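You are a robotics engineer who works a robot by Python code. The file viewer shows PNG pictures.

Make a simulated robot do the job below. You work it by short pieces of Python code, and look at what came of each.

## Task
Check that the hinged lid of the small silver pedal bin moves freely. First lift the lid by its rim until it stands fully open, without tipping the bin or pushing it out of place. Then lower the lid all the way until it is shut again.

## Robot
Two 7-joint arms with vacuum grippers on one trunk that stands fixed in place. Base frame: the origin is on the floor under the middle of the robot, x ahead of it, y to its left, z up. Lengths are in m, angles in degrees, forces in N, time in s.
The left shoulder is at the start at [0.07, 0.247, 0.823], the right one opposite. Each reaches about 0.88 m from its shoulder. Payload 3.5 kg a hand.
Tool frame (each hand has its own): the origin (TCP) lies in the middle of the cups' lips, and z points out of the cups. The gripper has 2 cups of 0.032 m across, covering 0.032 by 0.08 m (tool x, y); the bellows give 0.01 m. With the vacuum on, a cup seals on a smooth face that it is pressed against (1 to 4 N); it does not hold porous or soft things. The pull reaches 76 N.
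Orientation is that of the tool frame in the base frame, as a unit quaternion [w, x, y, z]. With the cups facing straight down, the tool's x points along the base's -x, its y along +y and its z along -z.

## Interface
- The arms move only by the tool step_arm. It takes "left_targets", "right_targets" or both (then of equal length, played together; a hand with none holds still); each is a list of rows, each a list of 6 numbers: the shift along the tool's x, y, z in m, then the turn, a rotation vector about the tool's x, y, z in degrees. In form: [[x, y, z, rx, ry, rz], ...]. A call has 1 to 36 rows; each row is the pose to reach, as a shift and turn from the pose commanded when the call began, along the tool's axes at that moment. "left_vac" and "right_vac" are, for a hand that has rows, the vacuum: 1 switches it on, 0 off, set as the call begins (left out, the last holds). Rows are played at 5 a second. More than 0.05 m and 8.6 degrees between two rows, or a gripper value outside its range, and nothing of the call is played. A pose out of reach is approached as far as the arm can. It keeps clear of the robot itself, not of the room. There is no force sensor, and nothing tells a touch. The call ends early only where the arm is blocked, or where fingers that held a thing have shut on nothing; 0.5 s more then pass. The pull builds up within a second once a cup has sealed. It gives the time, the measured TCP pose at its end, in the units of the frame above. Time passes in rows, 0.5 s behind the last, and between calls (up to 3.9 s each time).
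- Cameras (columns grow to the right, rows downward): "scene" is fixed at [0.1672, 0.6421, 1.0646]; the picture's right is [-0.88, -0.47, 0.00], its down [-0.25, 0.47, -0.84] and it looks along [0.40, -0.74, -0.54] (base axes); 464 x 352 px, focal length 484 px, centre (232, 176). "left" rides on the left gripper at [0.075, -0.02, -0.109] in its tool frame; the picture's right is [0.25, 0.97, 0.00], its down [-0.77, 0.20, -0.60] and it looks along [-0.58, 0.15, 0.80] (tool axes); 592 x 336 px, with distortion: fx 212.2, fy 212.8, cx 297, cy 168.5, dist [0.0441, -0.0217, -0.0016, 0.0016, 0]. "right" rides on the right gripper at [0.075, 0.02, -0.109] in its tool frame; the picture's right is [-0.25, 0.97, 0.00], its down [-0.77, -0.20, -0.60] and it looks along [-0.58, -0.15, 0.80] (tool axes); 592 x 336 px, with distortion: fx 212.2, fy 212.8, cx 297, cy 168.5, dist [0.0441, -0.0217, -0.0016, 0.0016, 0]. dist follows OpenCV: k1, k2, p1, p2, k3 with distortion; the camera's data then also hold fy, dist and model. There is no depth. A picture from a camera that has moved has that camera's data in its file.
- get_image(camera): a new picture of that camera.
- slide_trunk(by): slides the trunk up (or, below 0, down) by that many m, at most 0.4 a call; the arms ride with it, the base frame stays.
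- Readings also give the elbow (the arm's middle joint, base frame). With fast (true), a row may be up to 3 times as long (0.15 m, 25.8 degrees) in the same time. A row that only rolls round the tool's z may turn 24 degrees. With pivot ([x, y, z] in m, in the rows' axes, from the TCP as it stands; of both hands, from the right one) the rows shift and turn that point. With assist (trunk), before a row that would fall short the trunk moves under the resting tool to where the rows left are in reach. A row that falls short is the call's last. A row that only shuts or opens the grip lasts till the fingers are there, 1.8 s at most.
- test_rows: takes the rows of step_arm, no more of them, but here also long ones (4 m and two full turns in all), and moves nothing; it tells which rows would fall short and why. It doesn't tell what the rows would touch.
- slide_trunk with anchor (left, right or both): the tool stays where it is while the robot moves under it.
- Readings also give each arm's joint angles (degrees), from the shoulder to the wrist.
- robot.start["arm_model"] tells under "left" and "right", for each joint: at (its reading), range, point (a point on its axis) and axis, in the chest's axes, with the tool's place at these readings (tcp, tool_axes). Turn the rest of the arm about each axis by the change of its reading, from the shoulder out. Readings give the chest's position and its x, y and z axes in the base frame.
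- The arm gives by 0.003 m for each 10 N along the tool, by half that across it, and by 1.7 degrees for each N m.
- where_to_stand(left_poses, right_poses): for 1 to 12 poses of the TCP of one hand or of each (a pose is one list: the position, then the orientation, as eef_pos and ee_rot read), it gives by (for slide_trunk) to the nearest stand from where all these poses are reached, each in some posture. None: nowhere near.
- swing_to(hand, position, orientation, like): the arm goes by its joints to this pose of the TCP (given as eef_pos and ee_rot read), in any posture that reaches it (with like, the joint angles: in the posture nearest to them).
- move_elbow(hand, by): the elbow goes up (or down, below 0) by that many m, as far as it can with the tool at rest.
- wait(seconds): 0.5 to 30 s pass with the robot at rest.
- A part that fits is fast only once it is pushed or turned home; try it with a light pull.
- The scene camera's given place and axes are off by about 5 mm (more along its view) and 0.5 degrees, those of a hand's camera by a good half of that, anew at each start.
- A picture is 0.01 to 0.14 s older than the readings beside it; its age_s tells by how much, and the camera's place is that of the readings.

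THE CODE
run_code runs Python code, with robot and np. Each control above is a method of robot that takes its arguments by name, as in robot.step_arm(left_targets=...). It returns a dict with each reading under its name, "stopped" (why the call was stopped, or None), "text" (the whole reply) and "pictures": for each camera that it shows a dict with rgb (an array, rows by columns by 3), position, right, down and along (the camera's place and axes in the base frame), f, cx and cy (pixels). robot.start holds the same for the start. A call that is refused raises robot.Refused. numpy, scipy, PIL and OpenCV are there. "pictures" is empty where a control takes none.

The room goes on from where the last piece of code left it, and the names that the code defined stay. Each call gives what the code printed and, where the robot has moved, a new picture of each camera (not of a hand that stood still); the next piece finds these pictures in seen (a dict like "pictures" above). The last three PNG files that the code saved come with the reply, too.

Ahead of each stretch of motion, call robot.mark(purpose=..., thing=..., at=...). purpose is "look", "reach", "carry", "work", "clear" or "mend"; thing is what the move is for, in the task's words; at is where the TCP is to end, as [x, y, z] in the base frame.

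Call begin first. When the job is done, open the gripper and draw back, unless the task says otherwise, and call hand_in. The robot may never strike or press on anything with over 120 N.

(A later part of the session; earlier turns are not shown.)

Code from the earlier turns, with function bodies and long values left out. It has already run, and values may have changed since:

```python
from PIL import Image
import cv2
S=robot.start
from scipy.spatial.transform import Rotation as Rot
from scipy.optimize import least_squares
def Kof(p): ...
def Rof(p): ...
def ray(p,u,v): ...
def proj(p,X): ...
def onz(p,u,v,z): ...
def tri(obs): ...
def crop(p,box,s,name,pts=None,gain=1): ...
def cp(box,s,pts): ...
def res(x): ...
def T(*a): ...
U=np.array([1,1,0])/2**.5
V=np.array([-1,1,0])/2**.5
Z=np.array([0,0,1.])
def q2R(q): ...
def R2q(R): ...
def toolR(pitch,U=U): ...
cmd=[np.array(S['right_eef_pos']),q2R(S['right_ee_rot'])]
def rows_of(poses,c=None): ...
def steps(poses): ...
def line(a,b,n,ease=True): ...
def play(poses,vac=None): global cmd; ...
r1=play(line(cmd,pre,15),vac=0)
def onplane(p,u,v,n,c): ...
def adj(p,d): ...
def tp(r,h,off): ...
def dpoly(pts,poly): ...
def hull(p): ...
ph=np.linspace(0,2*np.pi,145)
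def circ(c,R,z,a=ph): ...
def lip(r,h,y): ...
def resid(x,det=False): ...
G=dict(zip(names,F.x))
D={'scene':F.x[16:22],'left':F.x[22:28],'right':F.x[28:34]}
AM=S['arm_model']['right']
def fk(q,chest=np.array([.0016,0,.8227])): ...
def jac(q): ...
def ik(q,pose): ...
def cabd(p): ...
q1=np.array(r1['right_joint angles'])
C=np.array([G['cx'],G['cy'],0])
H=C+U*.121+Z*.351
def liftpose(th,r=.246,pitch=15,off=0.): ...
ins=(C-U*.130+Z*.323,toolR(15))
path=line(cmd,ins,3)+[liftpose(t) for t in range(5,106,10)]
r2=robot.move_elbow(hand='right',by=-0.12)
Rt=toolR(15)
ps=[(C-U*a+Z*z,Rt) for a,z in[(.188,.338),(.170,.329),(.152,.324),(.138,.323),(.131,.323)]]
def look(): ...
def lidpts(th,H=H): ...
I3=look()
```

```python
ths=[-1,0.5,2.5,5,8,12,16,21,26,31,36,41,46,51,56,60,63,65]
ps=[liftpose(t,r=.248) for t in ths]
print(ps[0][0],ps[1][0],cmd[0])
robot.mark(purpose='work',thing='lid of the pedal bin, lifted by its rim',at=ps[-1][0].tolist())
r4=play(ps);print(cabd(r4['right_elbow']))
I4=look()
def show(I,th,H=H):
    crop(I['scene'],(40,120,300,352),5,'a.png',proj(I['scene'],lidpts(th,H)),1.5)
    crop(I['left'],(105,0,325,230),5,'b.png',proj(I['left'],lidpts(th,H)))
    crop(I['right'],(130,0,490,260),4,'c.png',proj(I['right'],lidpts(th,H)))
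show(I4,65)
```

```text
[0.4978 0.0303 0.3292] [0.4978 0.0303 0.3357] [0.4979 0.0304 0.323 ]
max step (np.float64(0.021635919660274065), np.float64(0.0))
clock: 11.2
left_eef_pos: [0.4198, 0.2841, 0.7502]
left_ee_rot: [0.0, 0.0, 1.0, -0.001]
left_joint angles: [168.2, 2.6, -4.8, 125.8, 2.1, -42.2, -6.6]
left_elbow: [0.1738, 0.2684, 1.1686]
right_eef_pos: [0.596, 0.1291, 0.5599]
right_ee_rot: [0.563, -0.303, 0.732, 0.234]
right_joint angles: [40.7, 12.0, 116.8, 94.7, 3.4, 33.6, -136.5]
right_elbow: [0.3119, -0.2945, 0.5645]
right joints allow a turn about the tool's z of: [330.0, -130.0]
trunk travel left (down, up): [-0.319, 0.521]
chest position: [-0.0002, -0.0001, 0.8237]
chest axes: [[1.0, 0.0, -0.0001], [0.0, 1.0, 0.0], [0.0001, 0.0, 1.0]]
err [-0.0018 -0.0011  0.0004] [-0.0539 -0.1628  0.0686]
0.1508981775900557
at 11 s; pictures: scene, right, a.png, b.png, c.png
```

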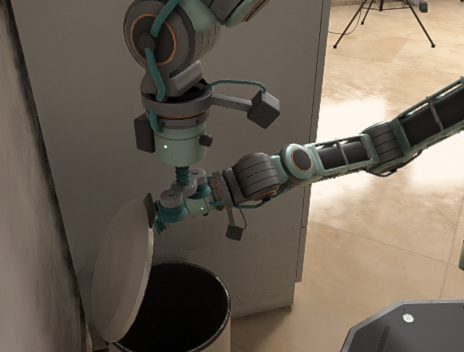

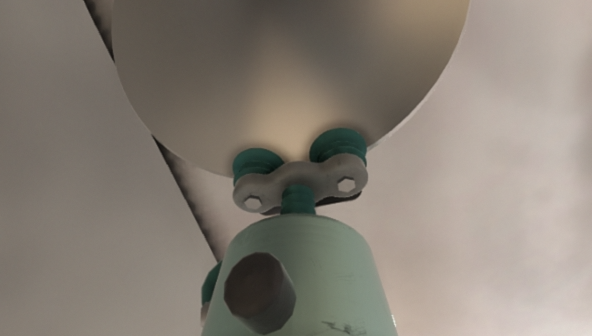

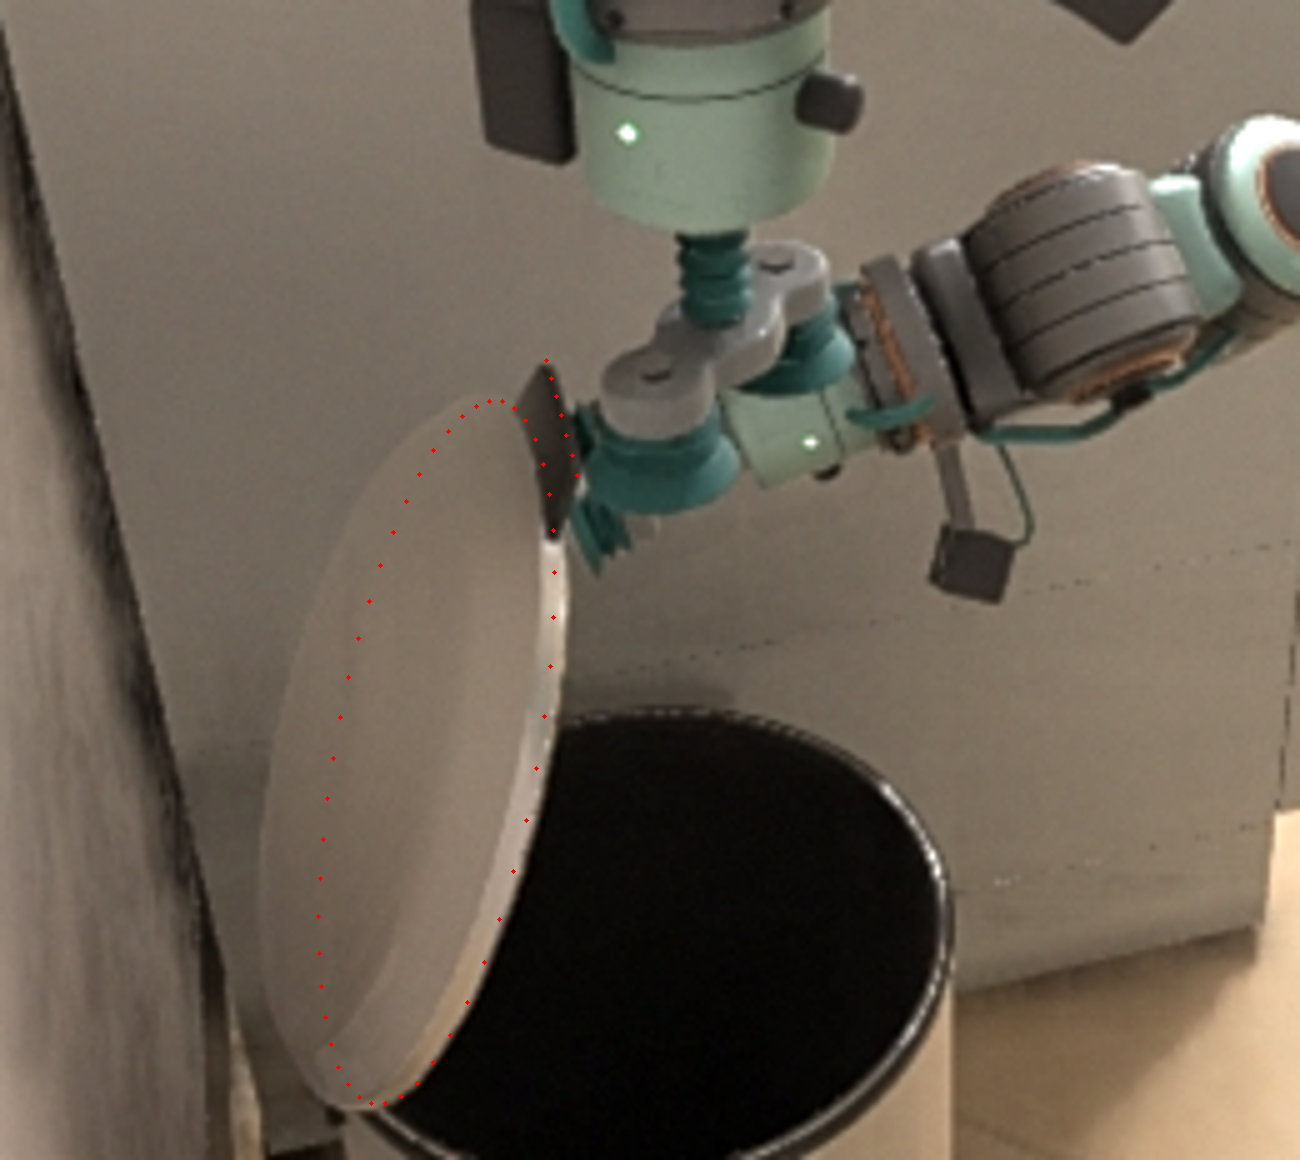

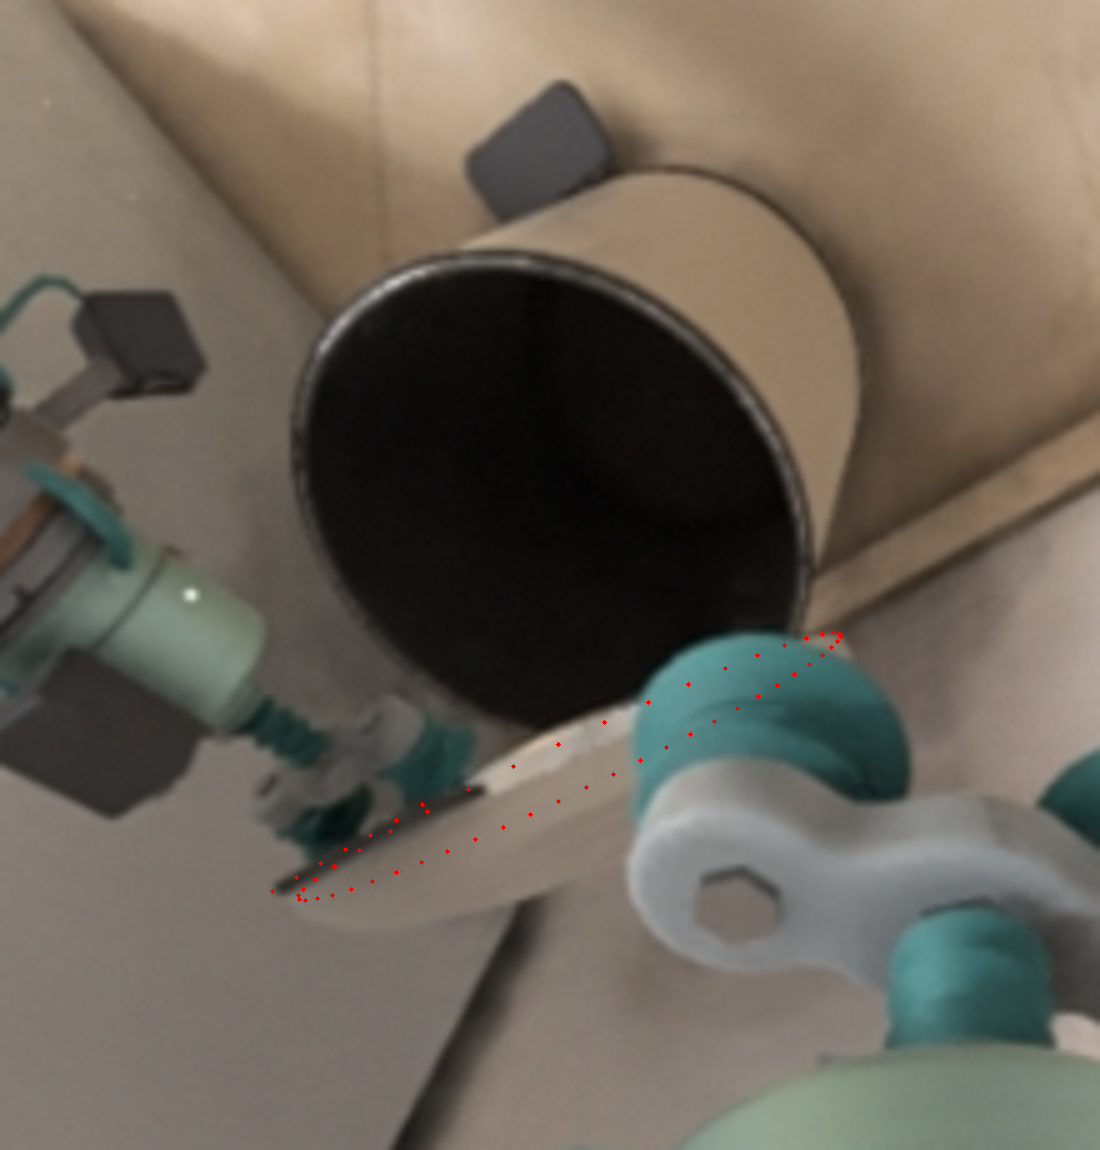

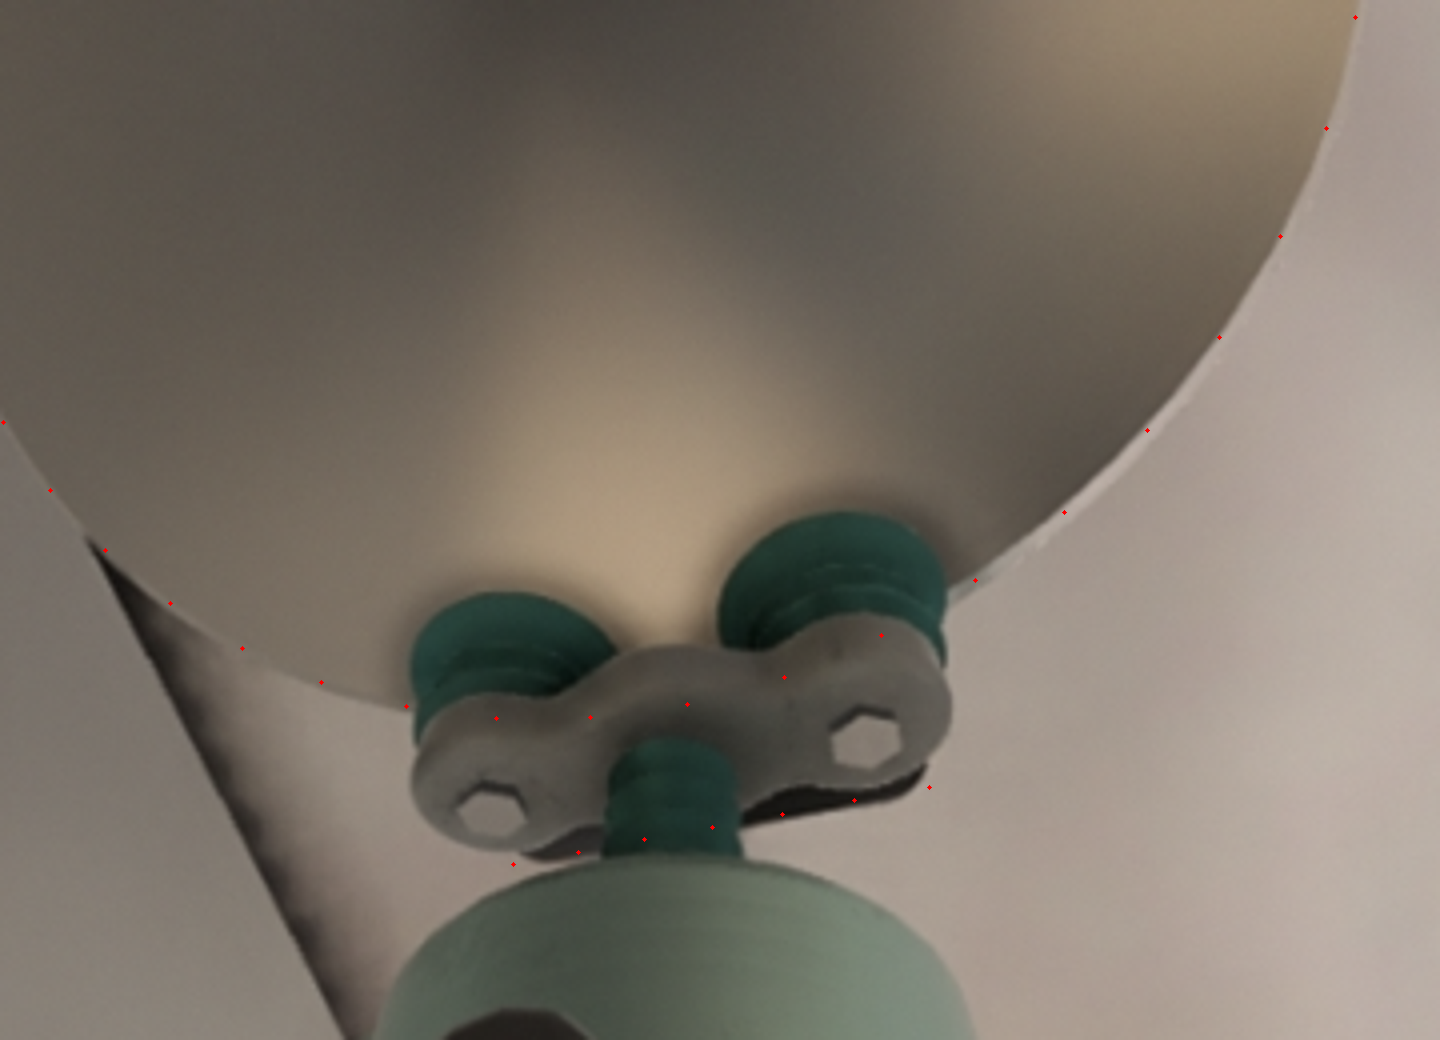

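```python
def binshift(Ia,Ib):
    out=[]
    for c,(x0,y0,x1,y1) in(('left',(160,28,280,85)),('scene',(185,275,240,350))):
        a,b=[cv2.GaussianBlur(cv2.cvtColor(I[c]['rgb'],cv2.COLOR_RGB2GRAY).astype(np.float32),(0,0),.8)[y0:y1,x0:x1] for I in(Ia,Ib)]
        w=np.eye(2,3,dtype=np.float32);cc,w=cv2.findTransformECC(a,b,w,cv2.MOTION_TRANSLATION,(3,100,1e-6),None,1);out.append((c,np.round(w[:,2],2),round(cc,3)))
    return out
ps=[liftpose(t,r=.248,pitch=p) for t,p in zip([67,70,73.5,76.5,79,81,82],np.linspace(14.5,11,7))]
robot.mark(purpose='work',thing='lid of the pedal bin, lifted by its rim',at=ps[-1][0].tolist())
r5=play(ps);print(cabd(r5['right_elbow']))
I5=look();print(binshift(I4,I5));show(I5,82)
```

```text
max step (np.float64(0.01528547748774196), np.float64(0.5833333333333455))
clock: 12.8
left_eef_pos: [0.4197, 0.2841, 0.7502]
left_ee_rot: [0.0, 0.0, 1.0, -0.001]
left_joint angles: [168.2, 2.6, -4.8, 125.8, 2.1, -42.2, -6.6]
left_elbow: [0.1735, 0.2635, 1.1652]
right_eef_pos: [0.6473, 0.1811, 0.5818]
right_ee_rot: [0.587, -0.297, 0.713, 0.243]
right_joint angles: [46.1, 2.3, 117.6, 79.0, 1.9, 26.2, -138.2]
right_elbow: [0.3388, -0.234, 0.5844]
right joints allow a turn about the tool's z of: [70.0, -140.0]
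trunk travel left (down, up): [-0.319, 0.521]
chest position: [-0.0002, -0.0, 0.8233]
chest axes: [[1.0, 0.0, -0.0001], [0.0, 1.0, -0.0001], [0.0001, 0.0001, 1.0]]
err [-0.0008  0.0005  0.0012] [-0.1005  0.1233 -0.1457]
0.14475579435725536
[('left', array([ 0.  , -0.03], dtype=float32), 1.0), ('scene', array([-0.03,  0.  ], dtype=float32), 1.0)]
at 13 s; pictures: scene, right, a.png, b.png, c.png
```

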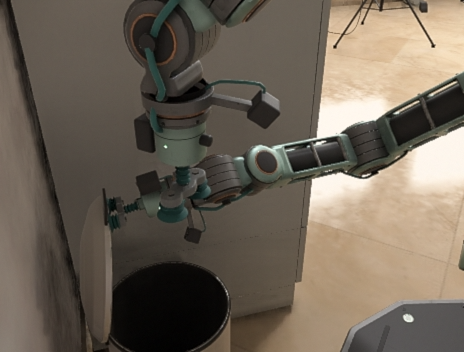

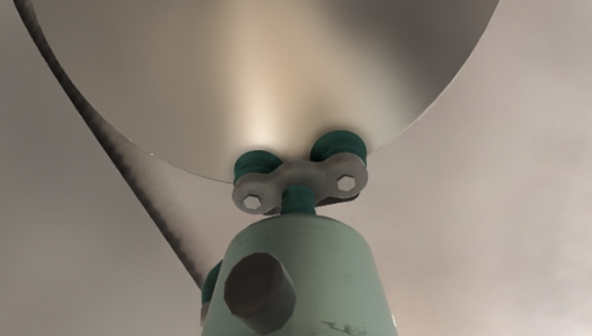

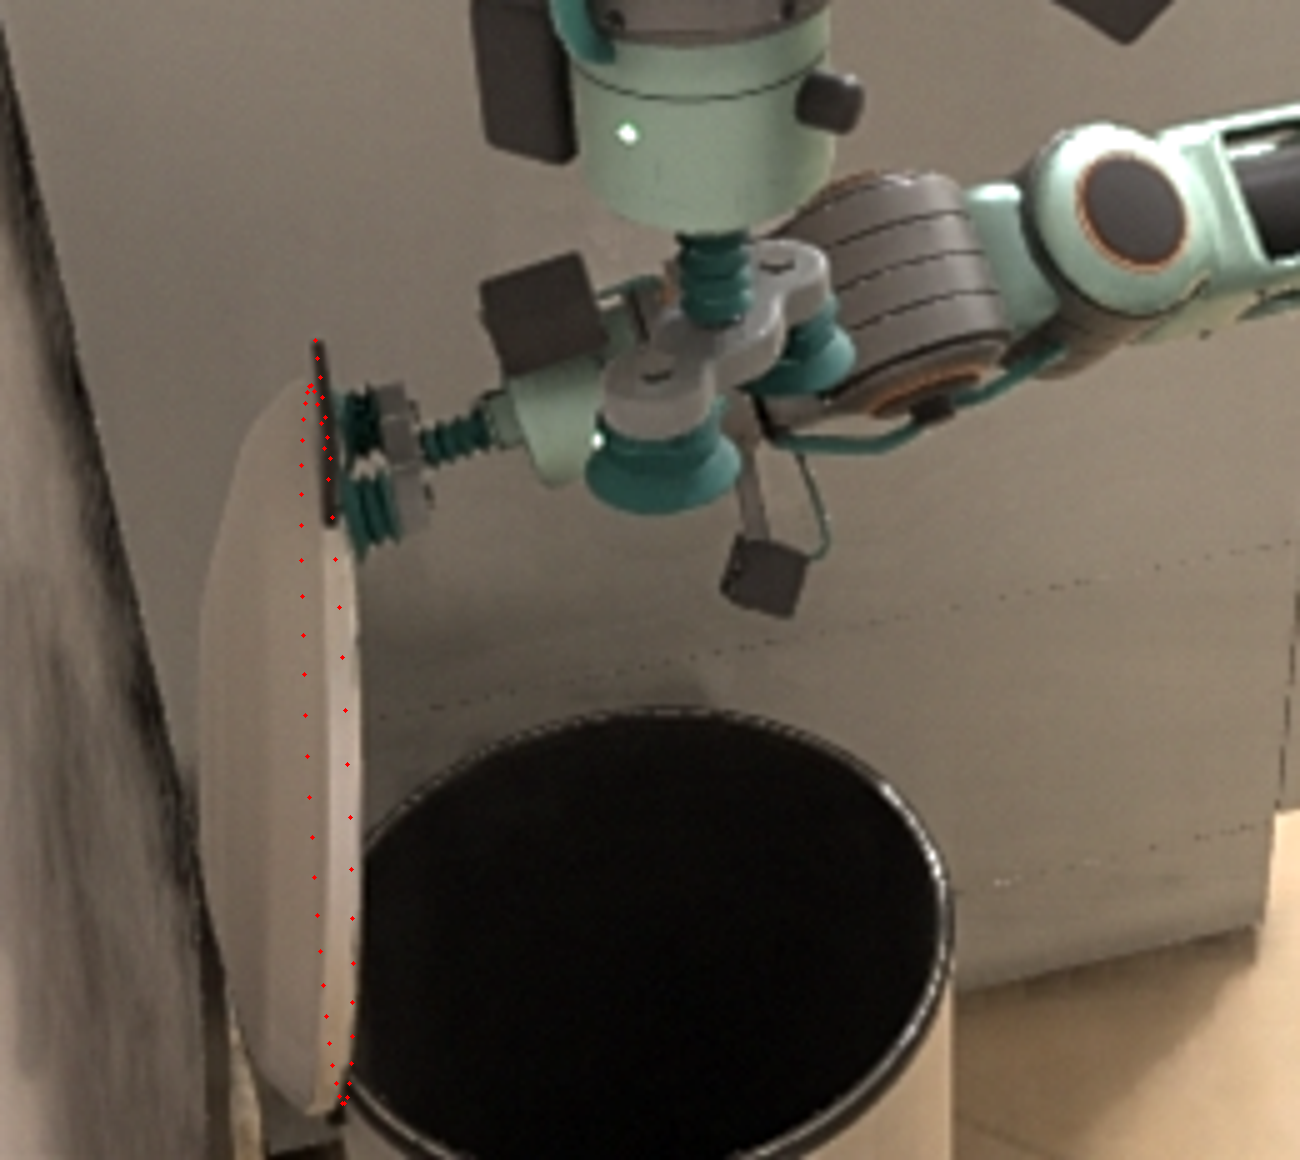

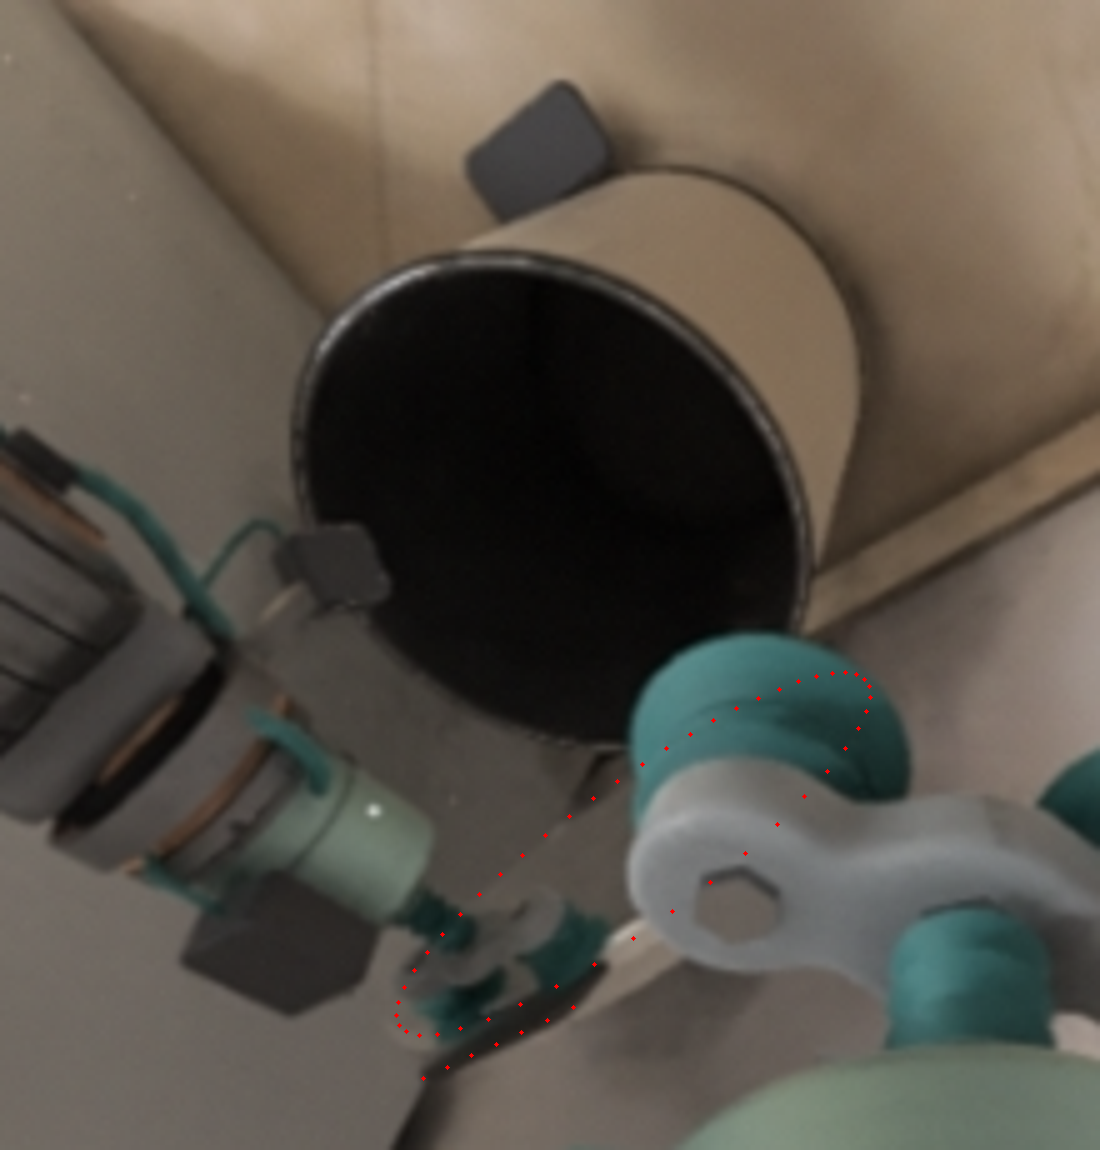

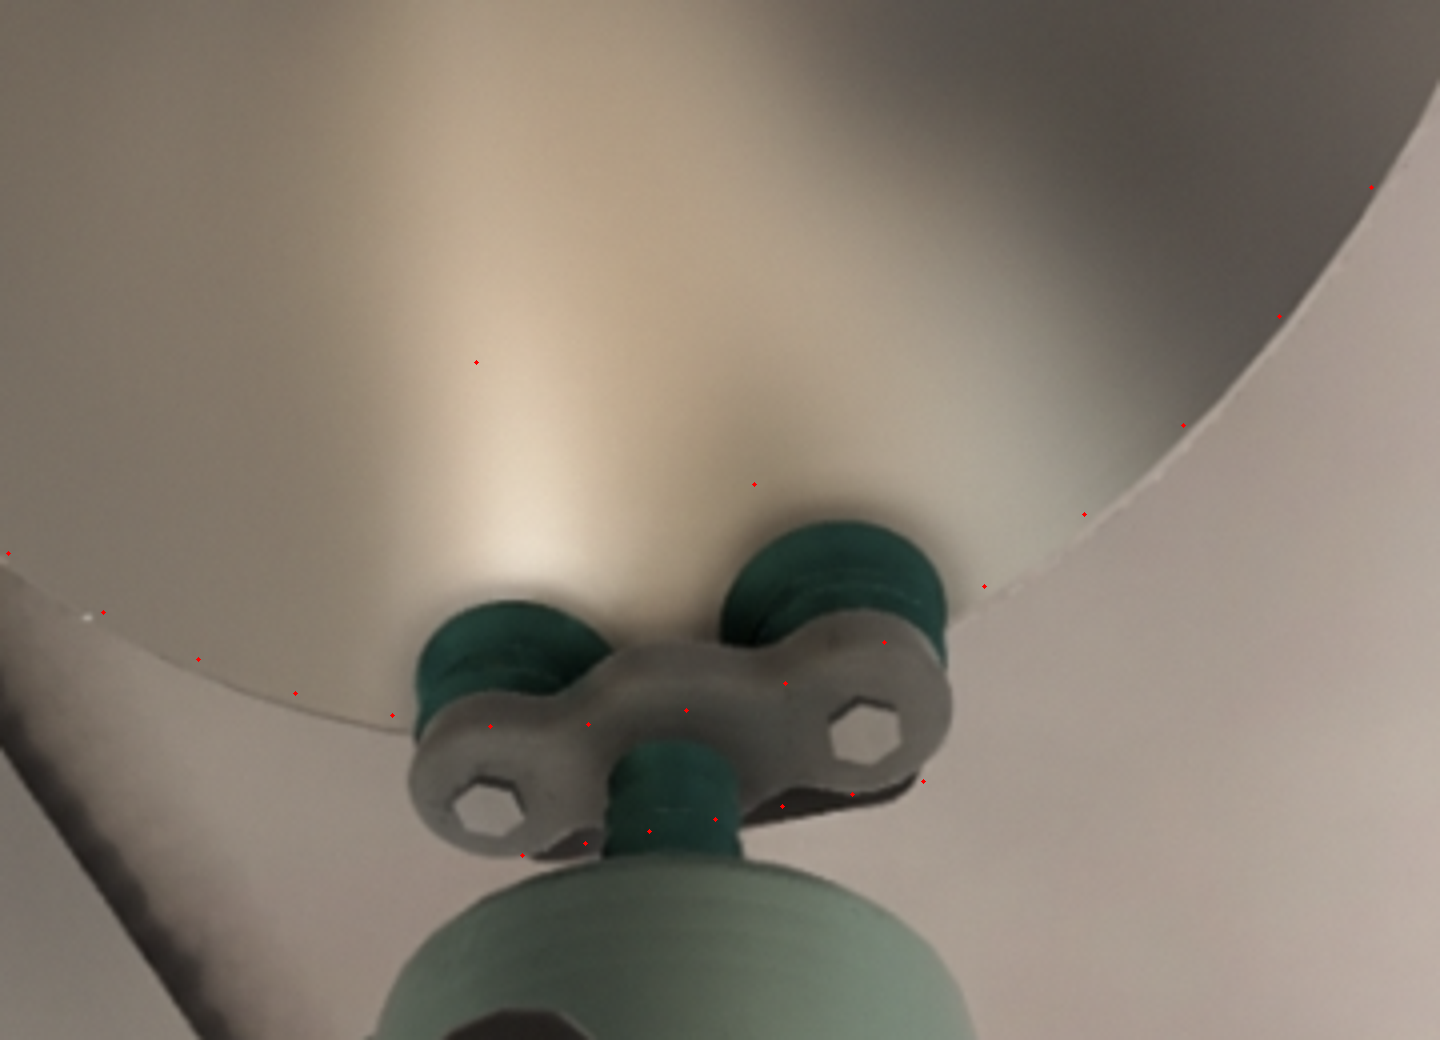

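```python
def side(ims,box,s,name,g=1.):
    A=[np.array(Image.fromarray(np.clip(p['rgb']*g,0,255).astype(np.uint8)).crop(box).resize(((box[2]-box[0])*s,(box[3]-box[1])*s),Image.BICUBIC)) for p in ims]
    Image.fromarray(np.vstack(A)).save(name)
side([I4['right'],I5['right']],(215,115,385,225),7,'a.png',1.3)
b=(85,170,165,250)
crop(I5['scene'],b,14,'b.png',np.r_[proj(I5['scene'],lip(r5,'right',.024)[::8]),proj(I5['scene'],lip(r5,'right',-.024)[::8])],2.)
e4=cp((130,0),4,[(0,410),(85,535),(170,608),(320,688),(400,708),(960,582),(1060,500),(1150,415),(1220,330),(1290,215),(1335,110),(1360,10)])
e5=cp((130,0),4,[(10,568),(88,615),(200,672),(300,708),(400,732),(1150,470),(1220,400),(1300,298),(1380,182),(1435,85)])
s4=cp((40,120),5,[(568,600),(565,680),(548,780),(520,880),(480,985),(430,1070),(380,1108)])
s5=cp((40,120),5,[(356,600),(361,700),(363,800),(362,900),(358,1000),(350,1070)])
def disk(th,x):
    Hh=C+U*x[0]+Z*x[1];return Hh+Rot.from_rotvec(V*np.radians(th)).apply(circ(C+V*x[4],x[3],x[2])-Hh)
def front(p,X):
    c=(X-p['position'])@Rof(p).T;return X[np.hypot(c[:,0],c[:,1])<1.7*c[:,2]]
def rs(x):
    return np.r_[dpoly(e4,proj(I4['right'],front(I4['right'],disk(x[5],x)[20:-20]))),dpoly(e5,proj(I5['right'],front(I5['right'],disk(x[6],x)[20:-20]))),dpoly(s4,proj(I4['scene'],disk(x[5],x))),dpoly(s5,proj(I5['scene'],disk(x[6],x))),(x[2]-.347)/.002]
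f=least_squares(rs,[.121,.351,.347,.122,0,65,81],x_scale=[.01]*5+[1,1]);print(f.x,np.round(f.fun,1));xl=f.x
```

```text
[ 0.1238  0.3497  0.3474  0.1218 -0.0002 63.1599 80.144 ] [ 2.5  0.4 -0.  -1.6 -1.5 -0.2  1.3  0.7  0.1 -0.3 -0.8 -0.7 -0.   0.5
 -0.  -0.4 -1.  -0.3 -0.3  0.8  0.9  0.9 -0.2  0.5  0.4  0.   0.1  0.5
  1.8  0.4  0.5  0.5  0.4  0.3  0.1  0.2]
at 13 s; pictures: a.png, b.png
```

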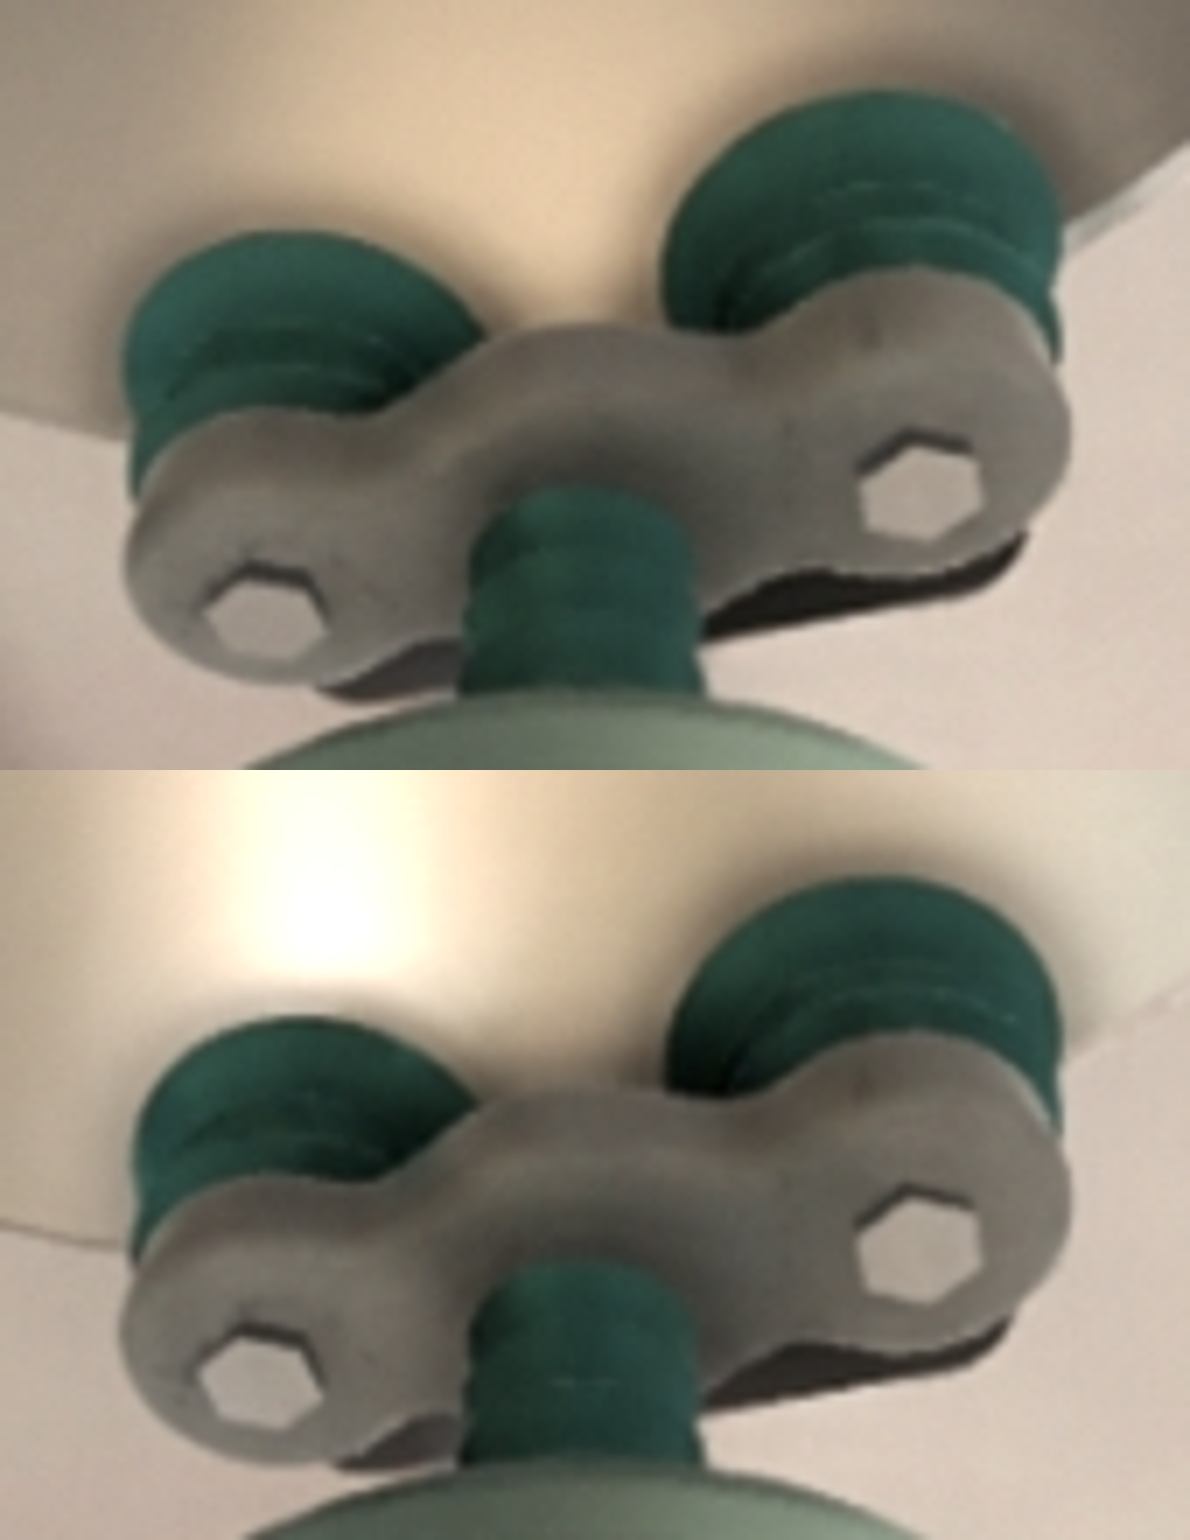

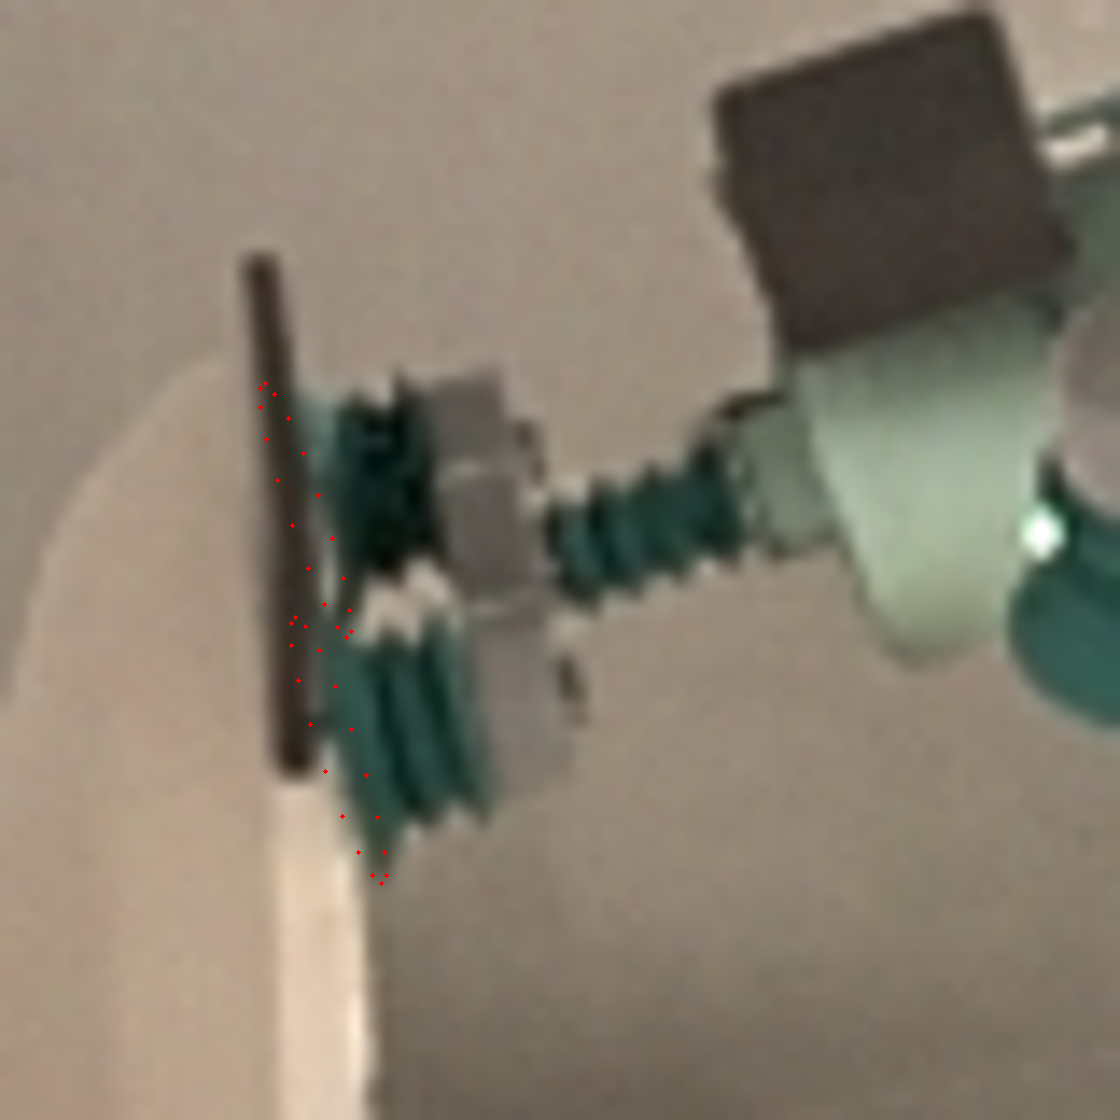

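```python
ps=[liftpose(t,r=.248,pitch=p) for t,p in zip([82.7,83.6,84.4,85],[9.5,7.5,5.5,4])]
robot.mark(purpose='work',thing='lid of the pedal bin, lifted by its rim',at=ps[-1][0].tolist())
r6=play(ps)
I6=look();print(binshift(I4,I6))
side([I5['right'],I6['right']],(215,115,385,225),6,'a.png',1.3)
side([I5['scene'],I6['scene']],(70,170,190,250),9,'b.png',2.)
crop(I6['scene'],(40,160,260,352),6,'c.png',proj(I6['scene'],disk(83.1,xl)[::3]),1.6)
```

```text
max step (np.float64(0.004435617290701409), np.float64(1.999999999999998))
clock: 13.9
left_eef_pos: [0.4198, 0.2842, 0.7501]
left_ee_rot: [0.0, 0.0, 1.0, -0.001]
left_joint angles: [168.2, 2.6, -4.8, 125.8, 2.1, -42.2, -6.6]
left_elbow: [0.1735, 0.2635, 1.1652]
right_eef_pos: [0.6571, 0.193, 0.5811]
right_ee_rot: [0.63, -0.283, 0.675, 0.26]
right_joint angles: [45.6, 0.0, 115.7, 73.2, -5.4, 16.8, -140.9]
right_elbow: [0.3328, -0.2169, 0.5807]
right joints allow a turn about the tool's z of: [70.0, -130.0]
trunk travel left (down, up): [-0.319, 0.521]
chest position: [-0.0001, 0.0001, 0.8233]
chest axes: [[1.0, 0.0, -0.0002], [0.0, 1.0, -0.0002], [0.0002, 0.0002, 1.0]]
err [-0.0015  0.0019 -0.0008] [-0.172   0.0824 -0.3326]
[('left', array([ 0.02, -0.01], dtype=float32), 0.999), ('scene', array([-0.01,  0.04], dtype=float32), 1.0)]
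at 14 s; pictures: scene, right, a.png, b.png, c.png
```

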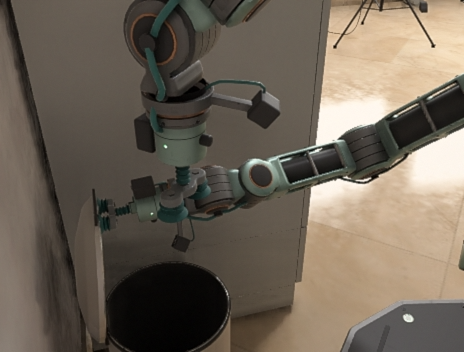

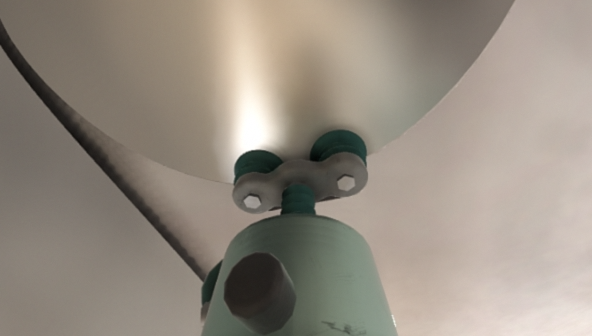

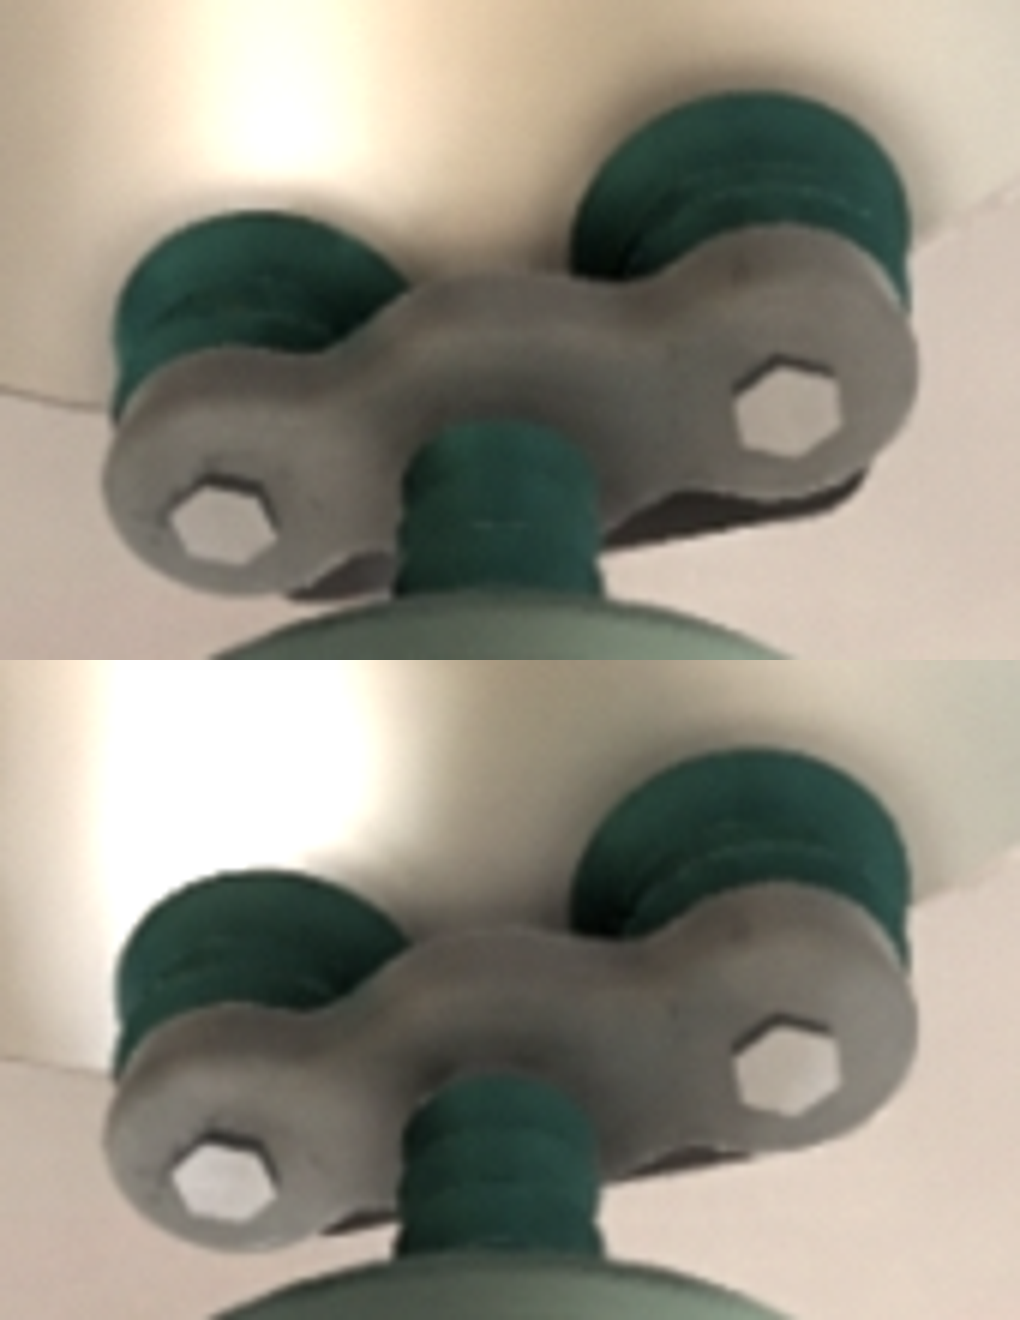

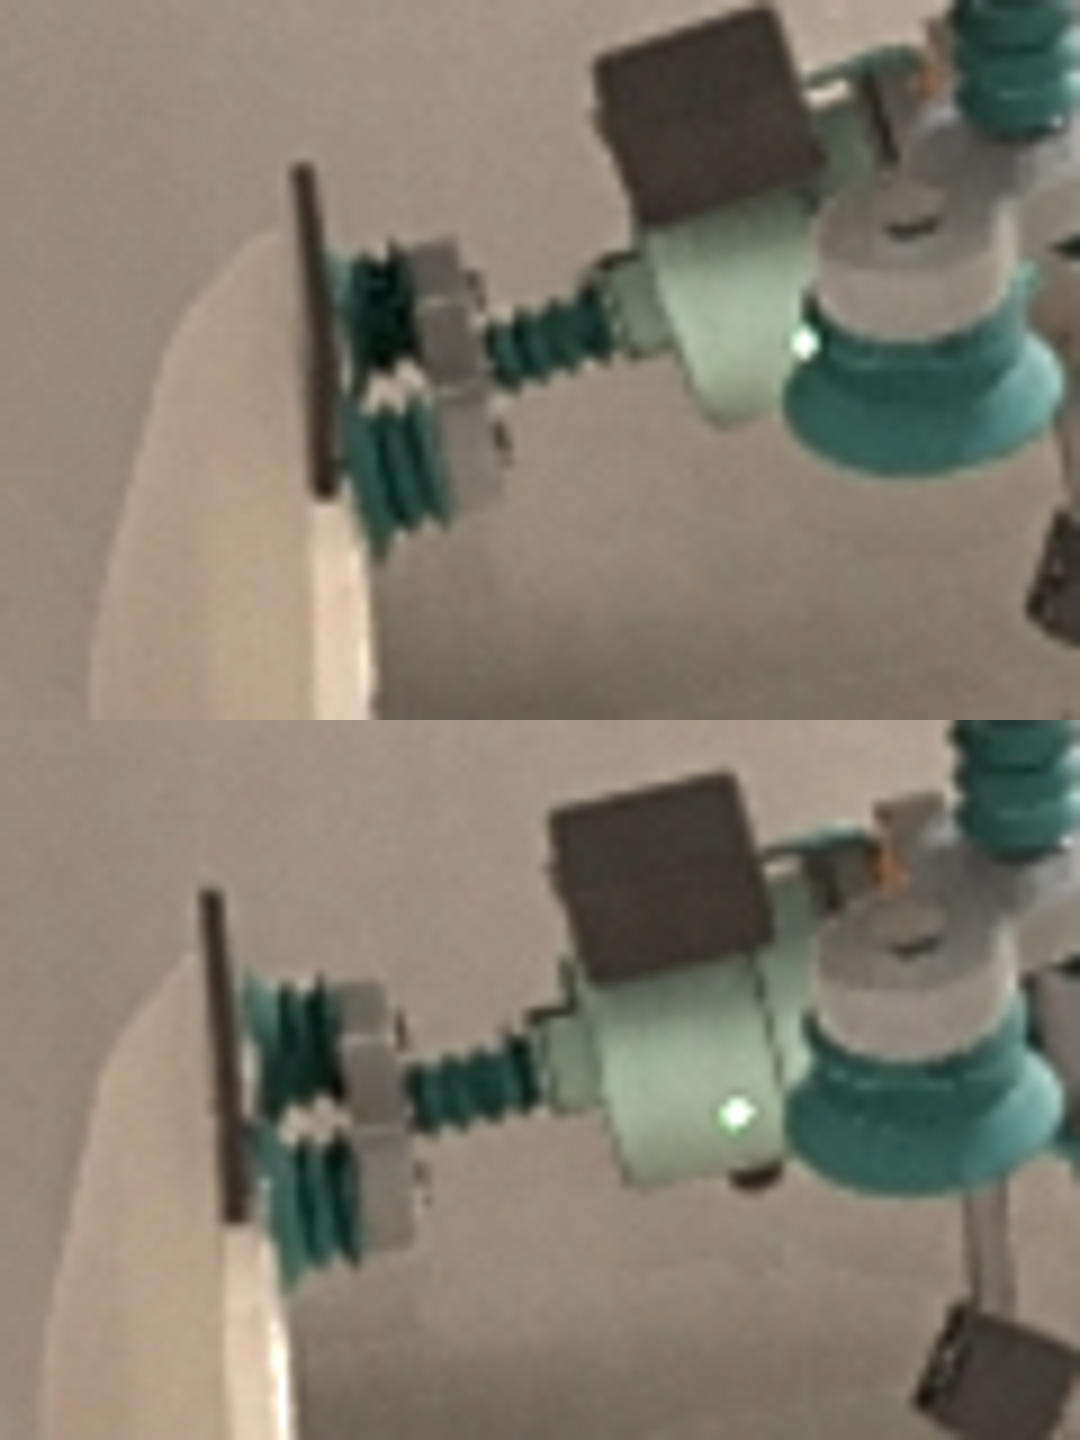

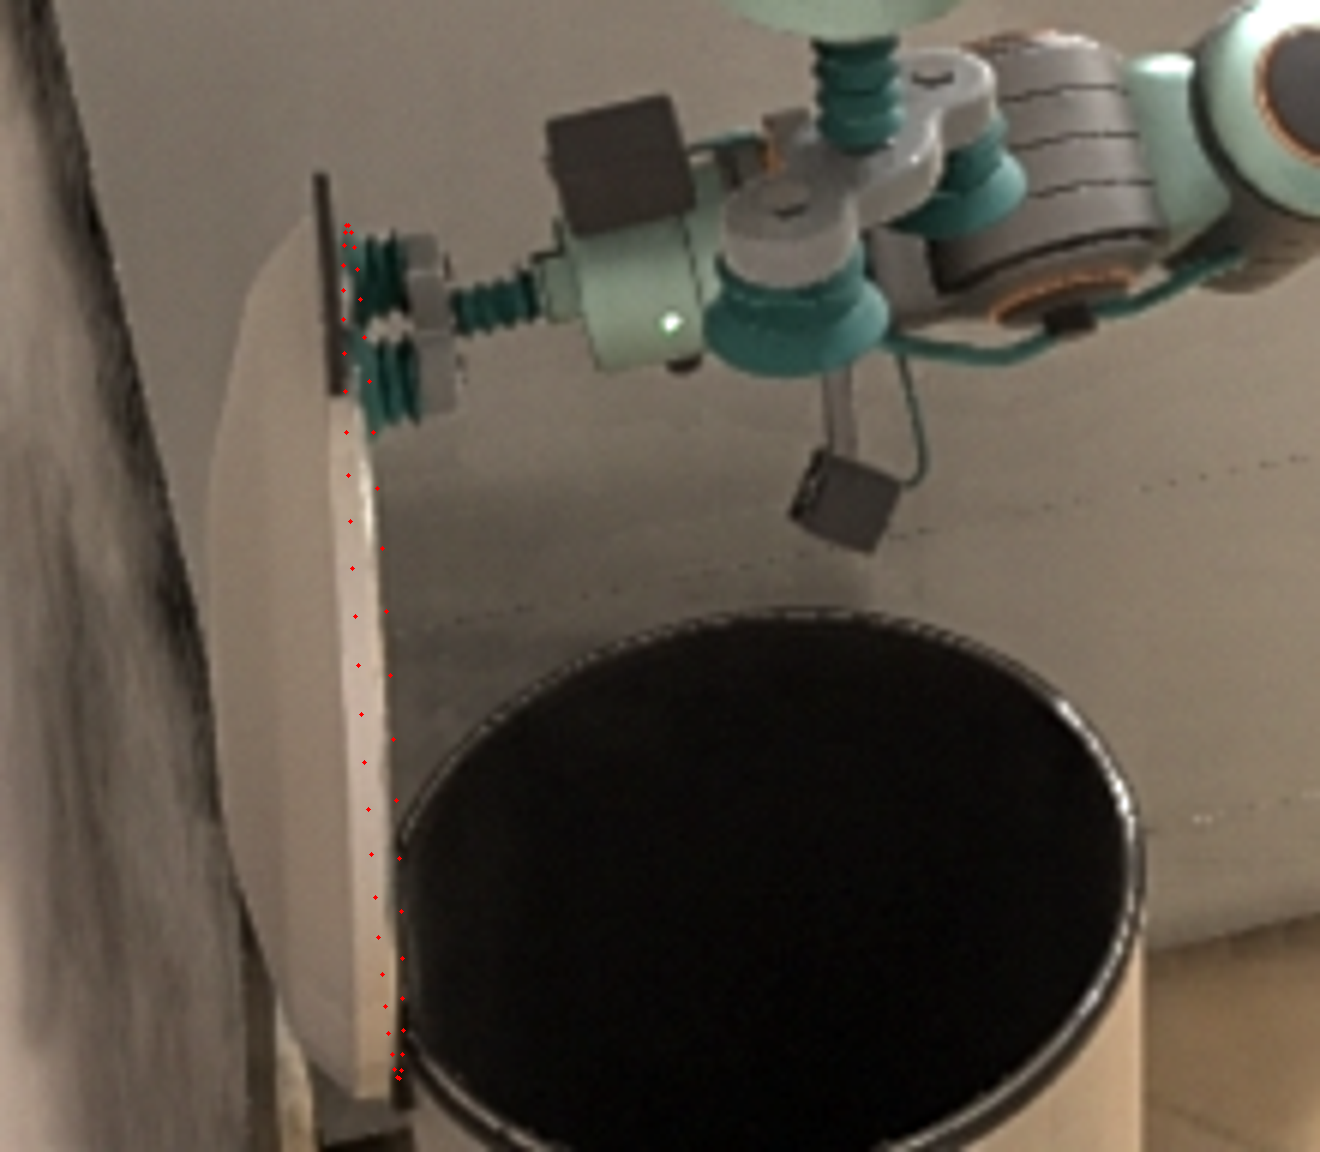

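```python
def tabang(I,guess):
    # lid angle from the dark tab's column in the scene picture
    p=I['scene'];g=p['rgb'].astype(float).mean(2)
    Hh=C+U*xl[0]+Z*xl[1]
    def pt(th): return proj(p,Hh+Rot.from_rotvec(V*np.radians(th)).apply(C-U*.139-V*.03+Z*.3525-Hh))[0]
    from scipy.ndimage import map_coordinates
    t=np.arange(guess-8,guess+18,.05);P=np.array([pt(a) for a in t]);val=map_coordinates(cv2.GaussianBlur(g,(0,0),.8),[P[:,1],P[:,0]],order=3)
    return t[val.argmin()],val.min(),np.median(val)
print(tabang(I5,80),tabang(I6,80))
ps=[liftpose(t,r=.248,pitch=4) for t in [86,87.5,89,90.5,91.5,92]]
robot.mark(purpose='work',thing='lid of the pedal bin, lifted by its rim',at=ps[-1][0].tolist())
r7=play(ps)
I7=look();print(binshift(I4,I7),tabang(I7,86))
side([I6['right'],I7['right']],(215,115,385,225),6,'a.png',1.3)
crop(I7['scene'],(30,160,250,352),6,'c.png',proj(I7['scene'],disk(91,xl)[::3]),1.6)
```

```text
(np.float64(96.89999999999858), np.float64(14.789514109330801), np.float64(68.67740239344482)) (np.float64(96.89999999999858), np.float64(14.71977954828677), np.float64(68.60405582982219))
max step (np.float64(0.006492650522463532), np.float64(0.0))
clock: 15.5
left_eef_pos: [0.4198, 0.2841, 0.7501]
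left_ee_rot: [0.0, 0.0, 1.0, -0.001]
left_joint angles: [168.2, 2.6, -4.8, 125.8, 2.1, -42.2, -6.6]
left_elbow: [0.1735, 0.2635, 1.1652]
right_eef_pos: [0.6803, 0.2135, 0.584]
right_ee_rot: [0.631, -0.282, 0.674, 0.261]
right_joint angles: [48.2, -4.9, 116.7, 64.0, -4.5, 13.1, -140.8]
right_elbow: [0.3427, -0.1878, 0.5992]
right joints allow a turn about the tool's z of: [60.0, -130.0]
trunk travel left (down, up): [-0.319, 0.521]
chest position: [-0.0002, -0.0, 0.8232]
chest axes: [[1.0, 0.0, -0.0001], [0.0, 1.0, -0.0001], [0.0001, 0.0001, 1.0]]
err [0.0003 0.001  0.001 ] [-0.1751 -0.1292 -0.245 ]
[('left', array([0.01, 0.01], dtype=float32), 0.997), ('scene', array([-0.07,  0.03], dtype=float32), 0.999)] (np.float64(96.89999999999893), np.float64(16.096309788953054), np.float64(69.20780732266296))
at 15 s; pictures: scene, right, a.png, c.png
```

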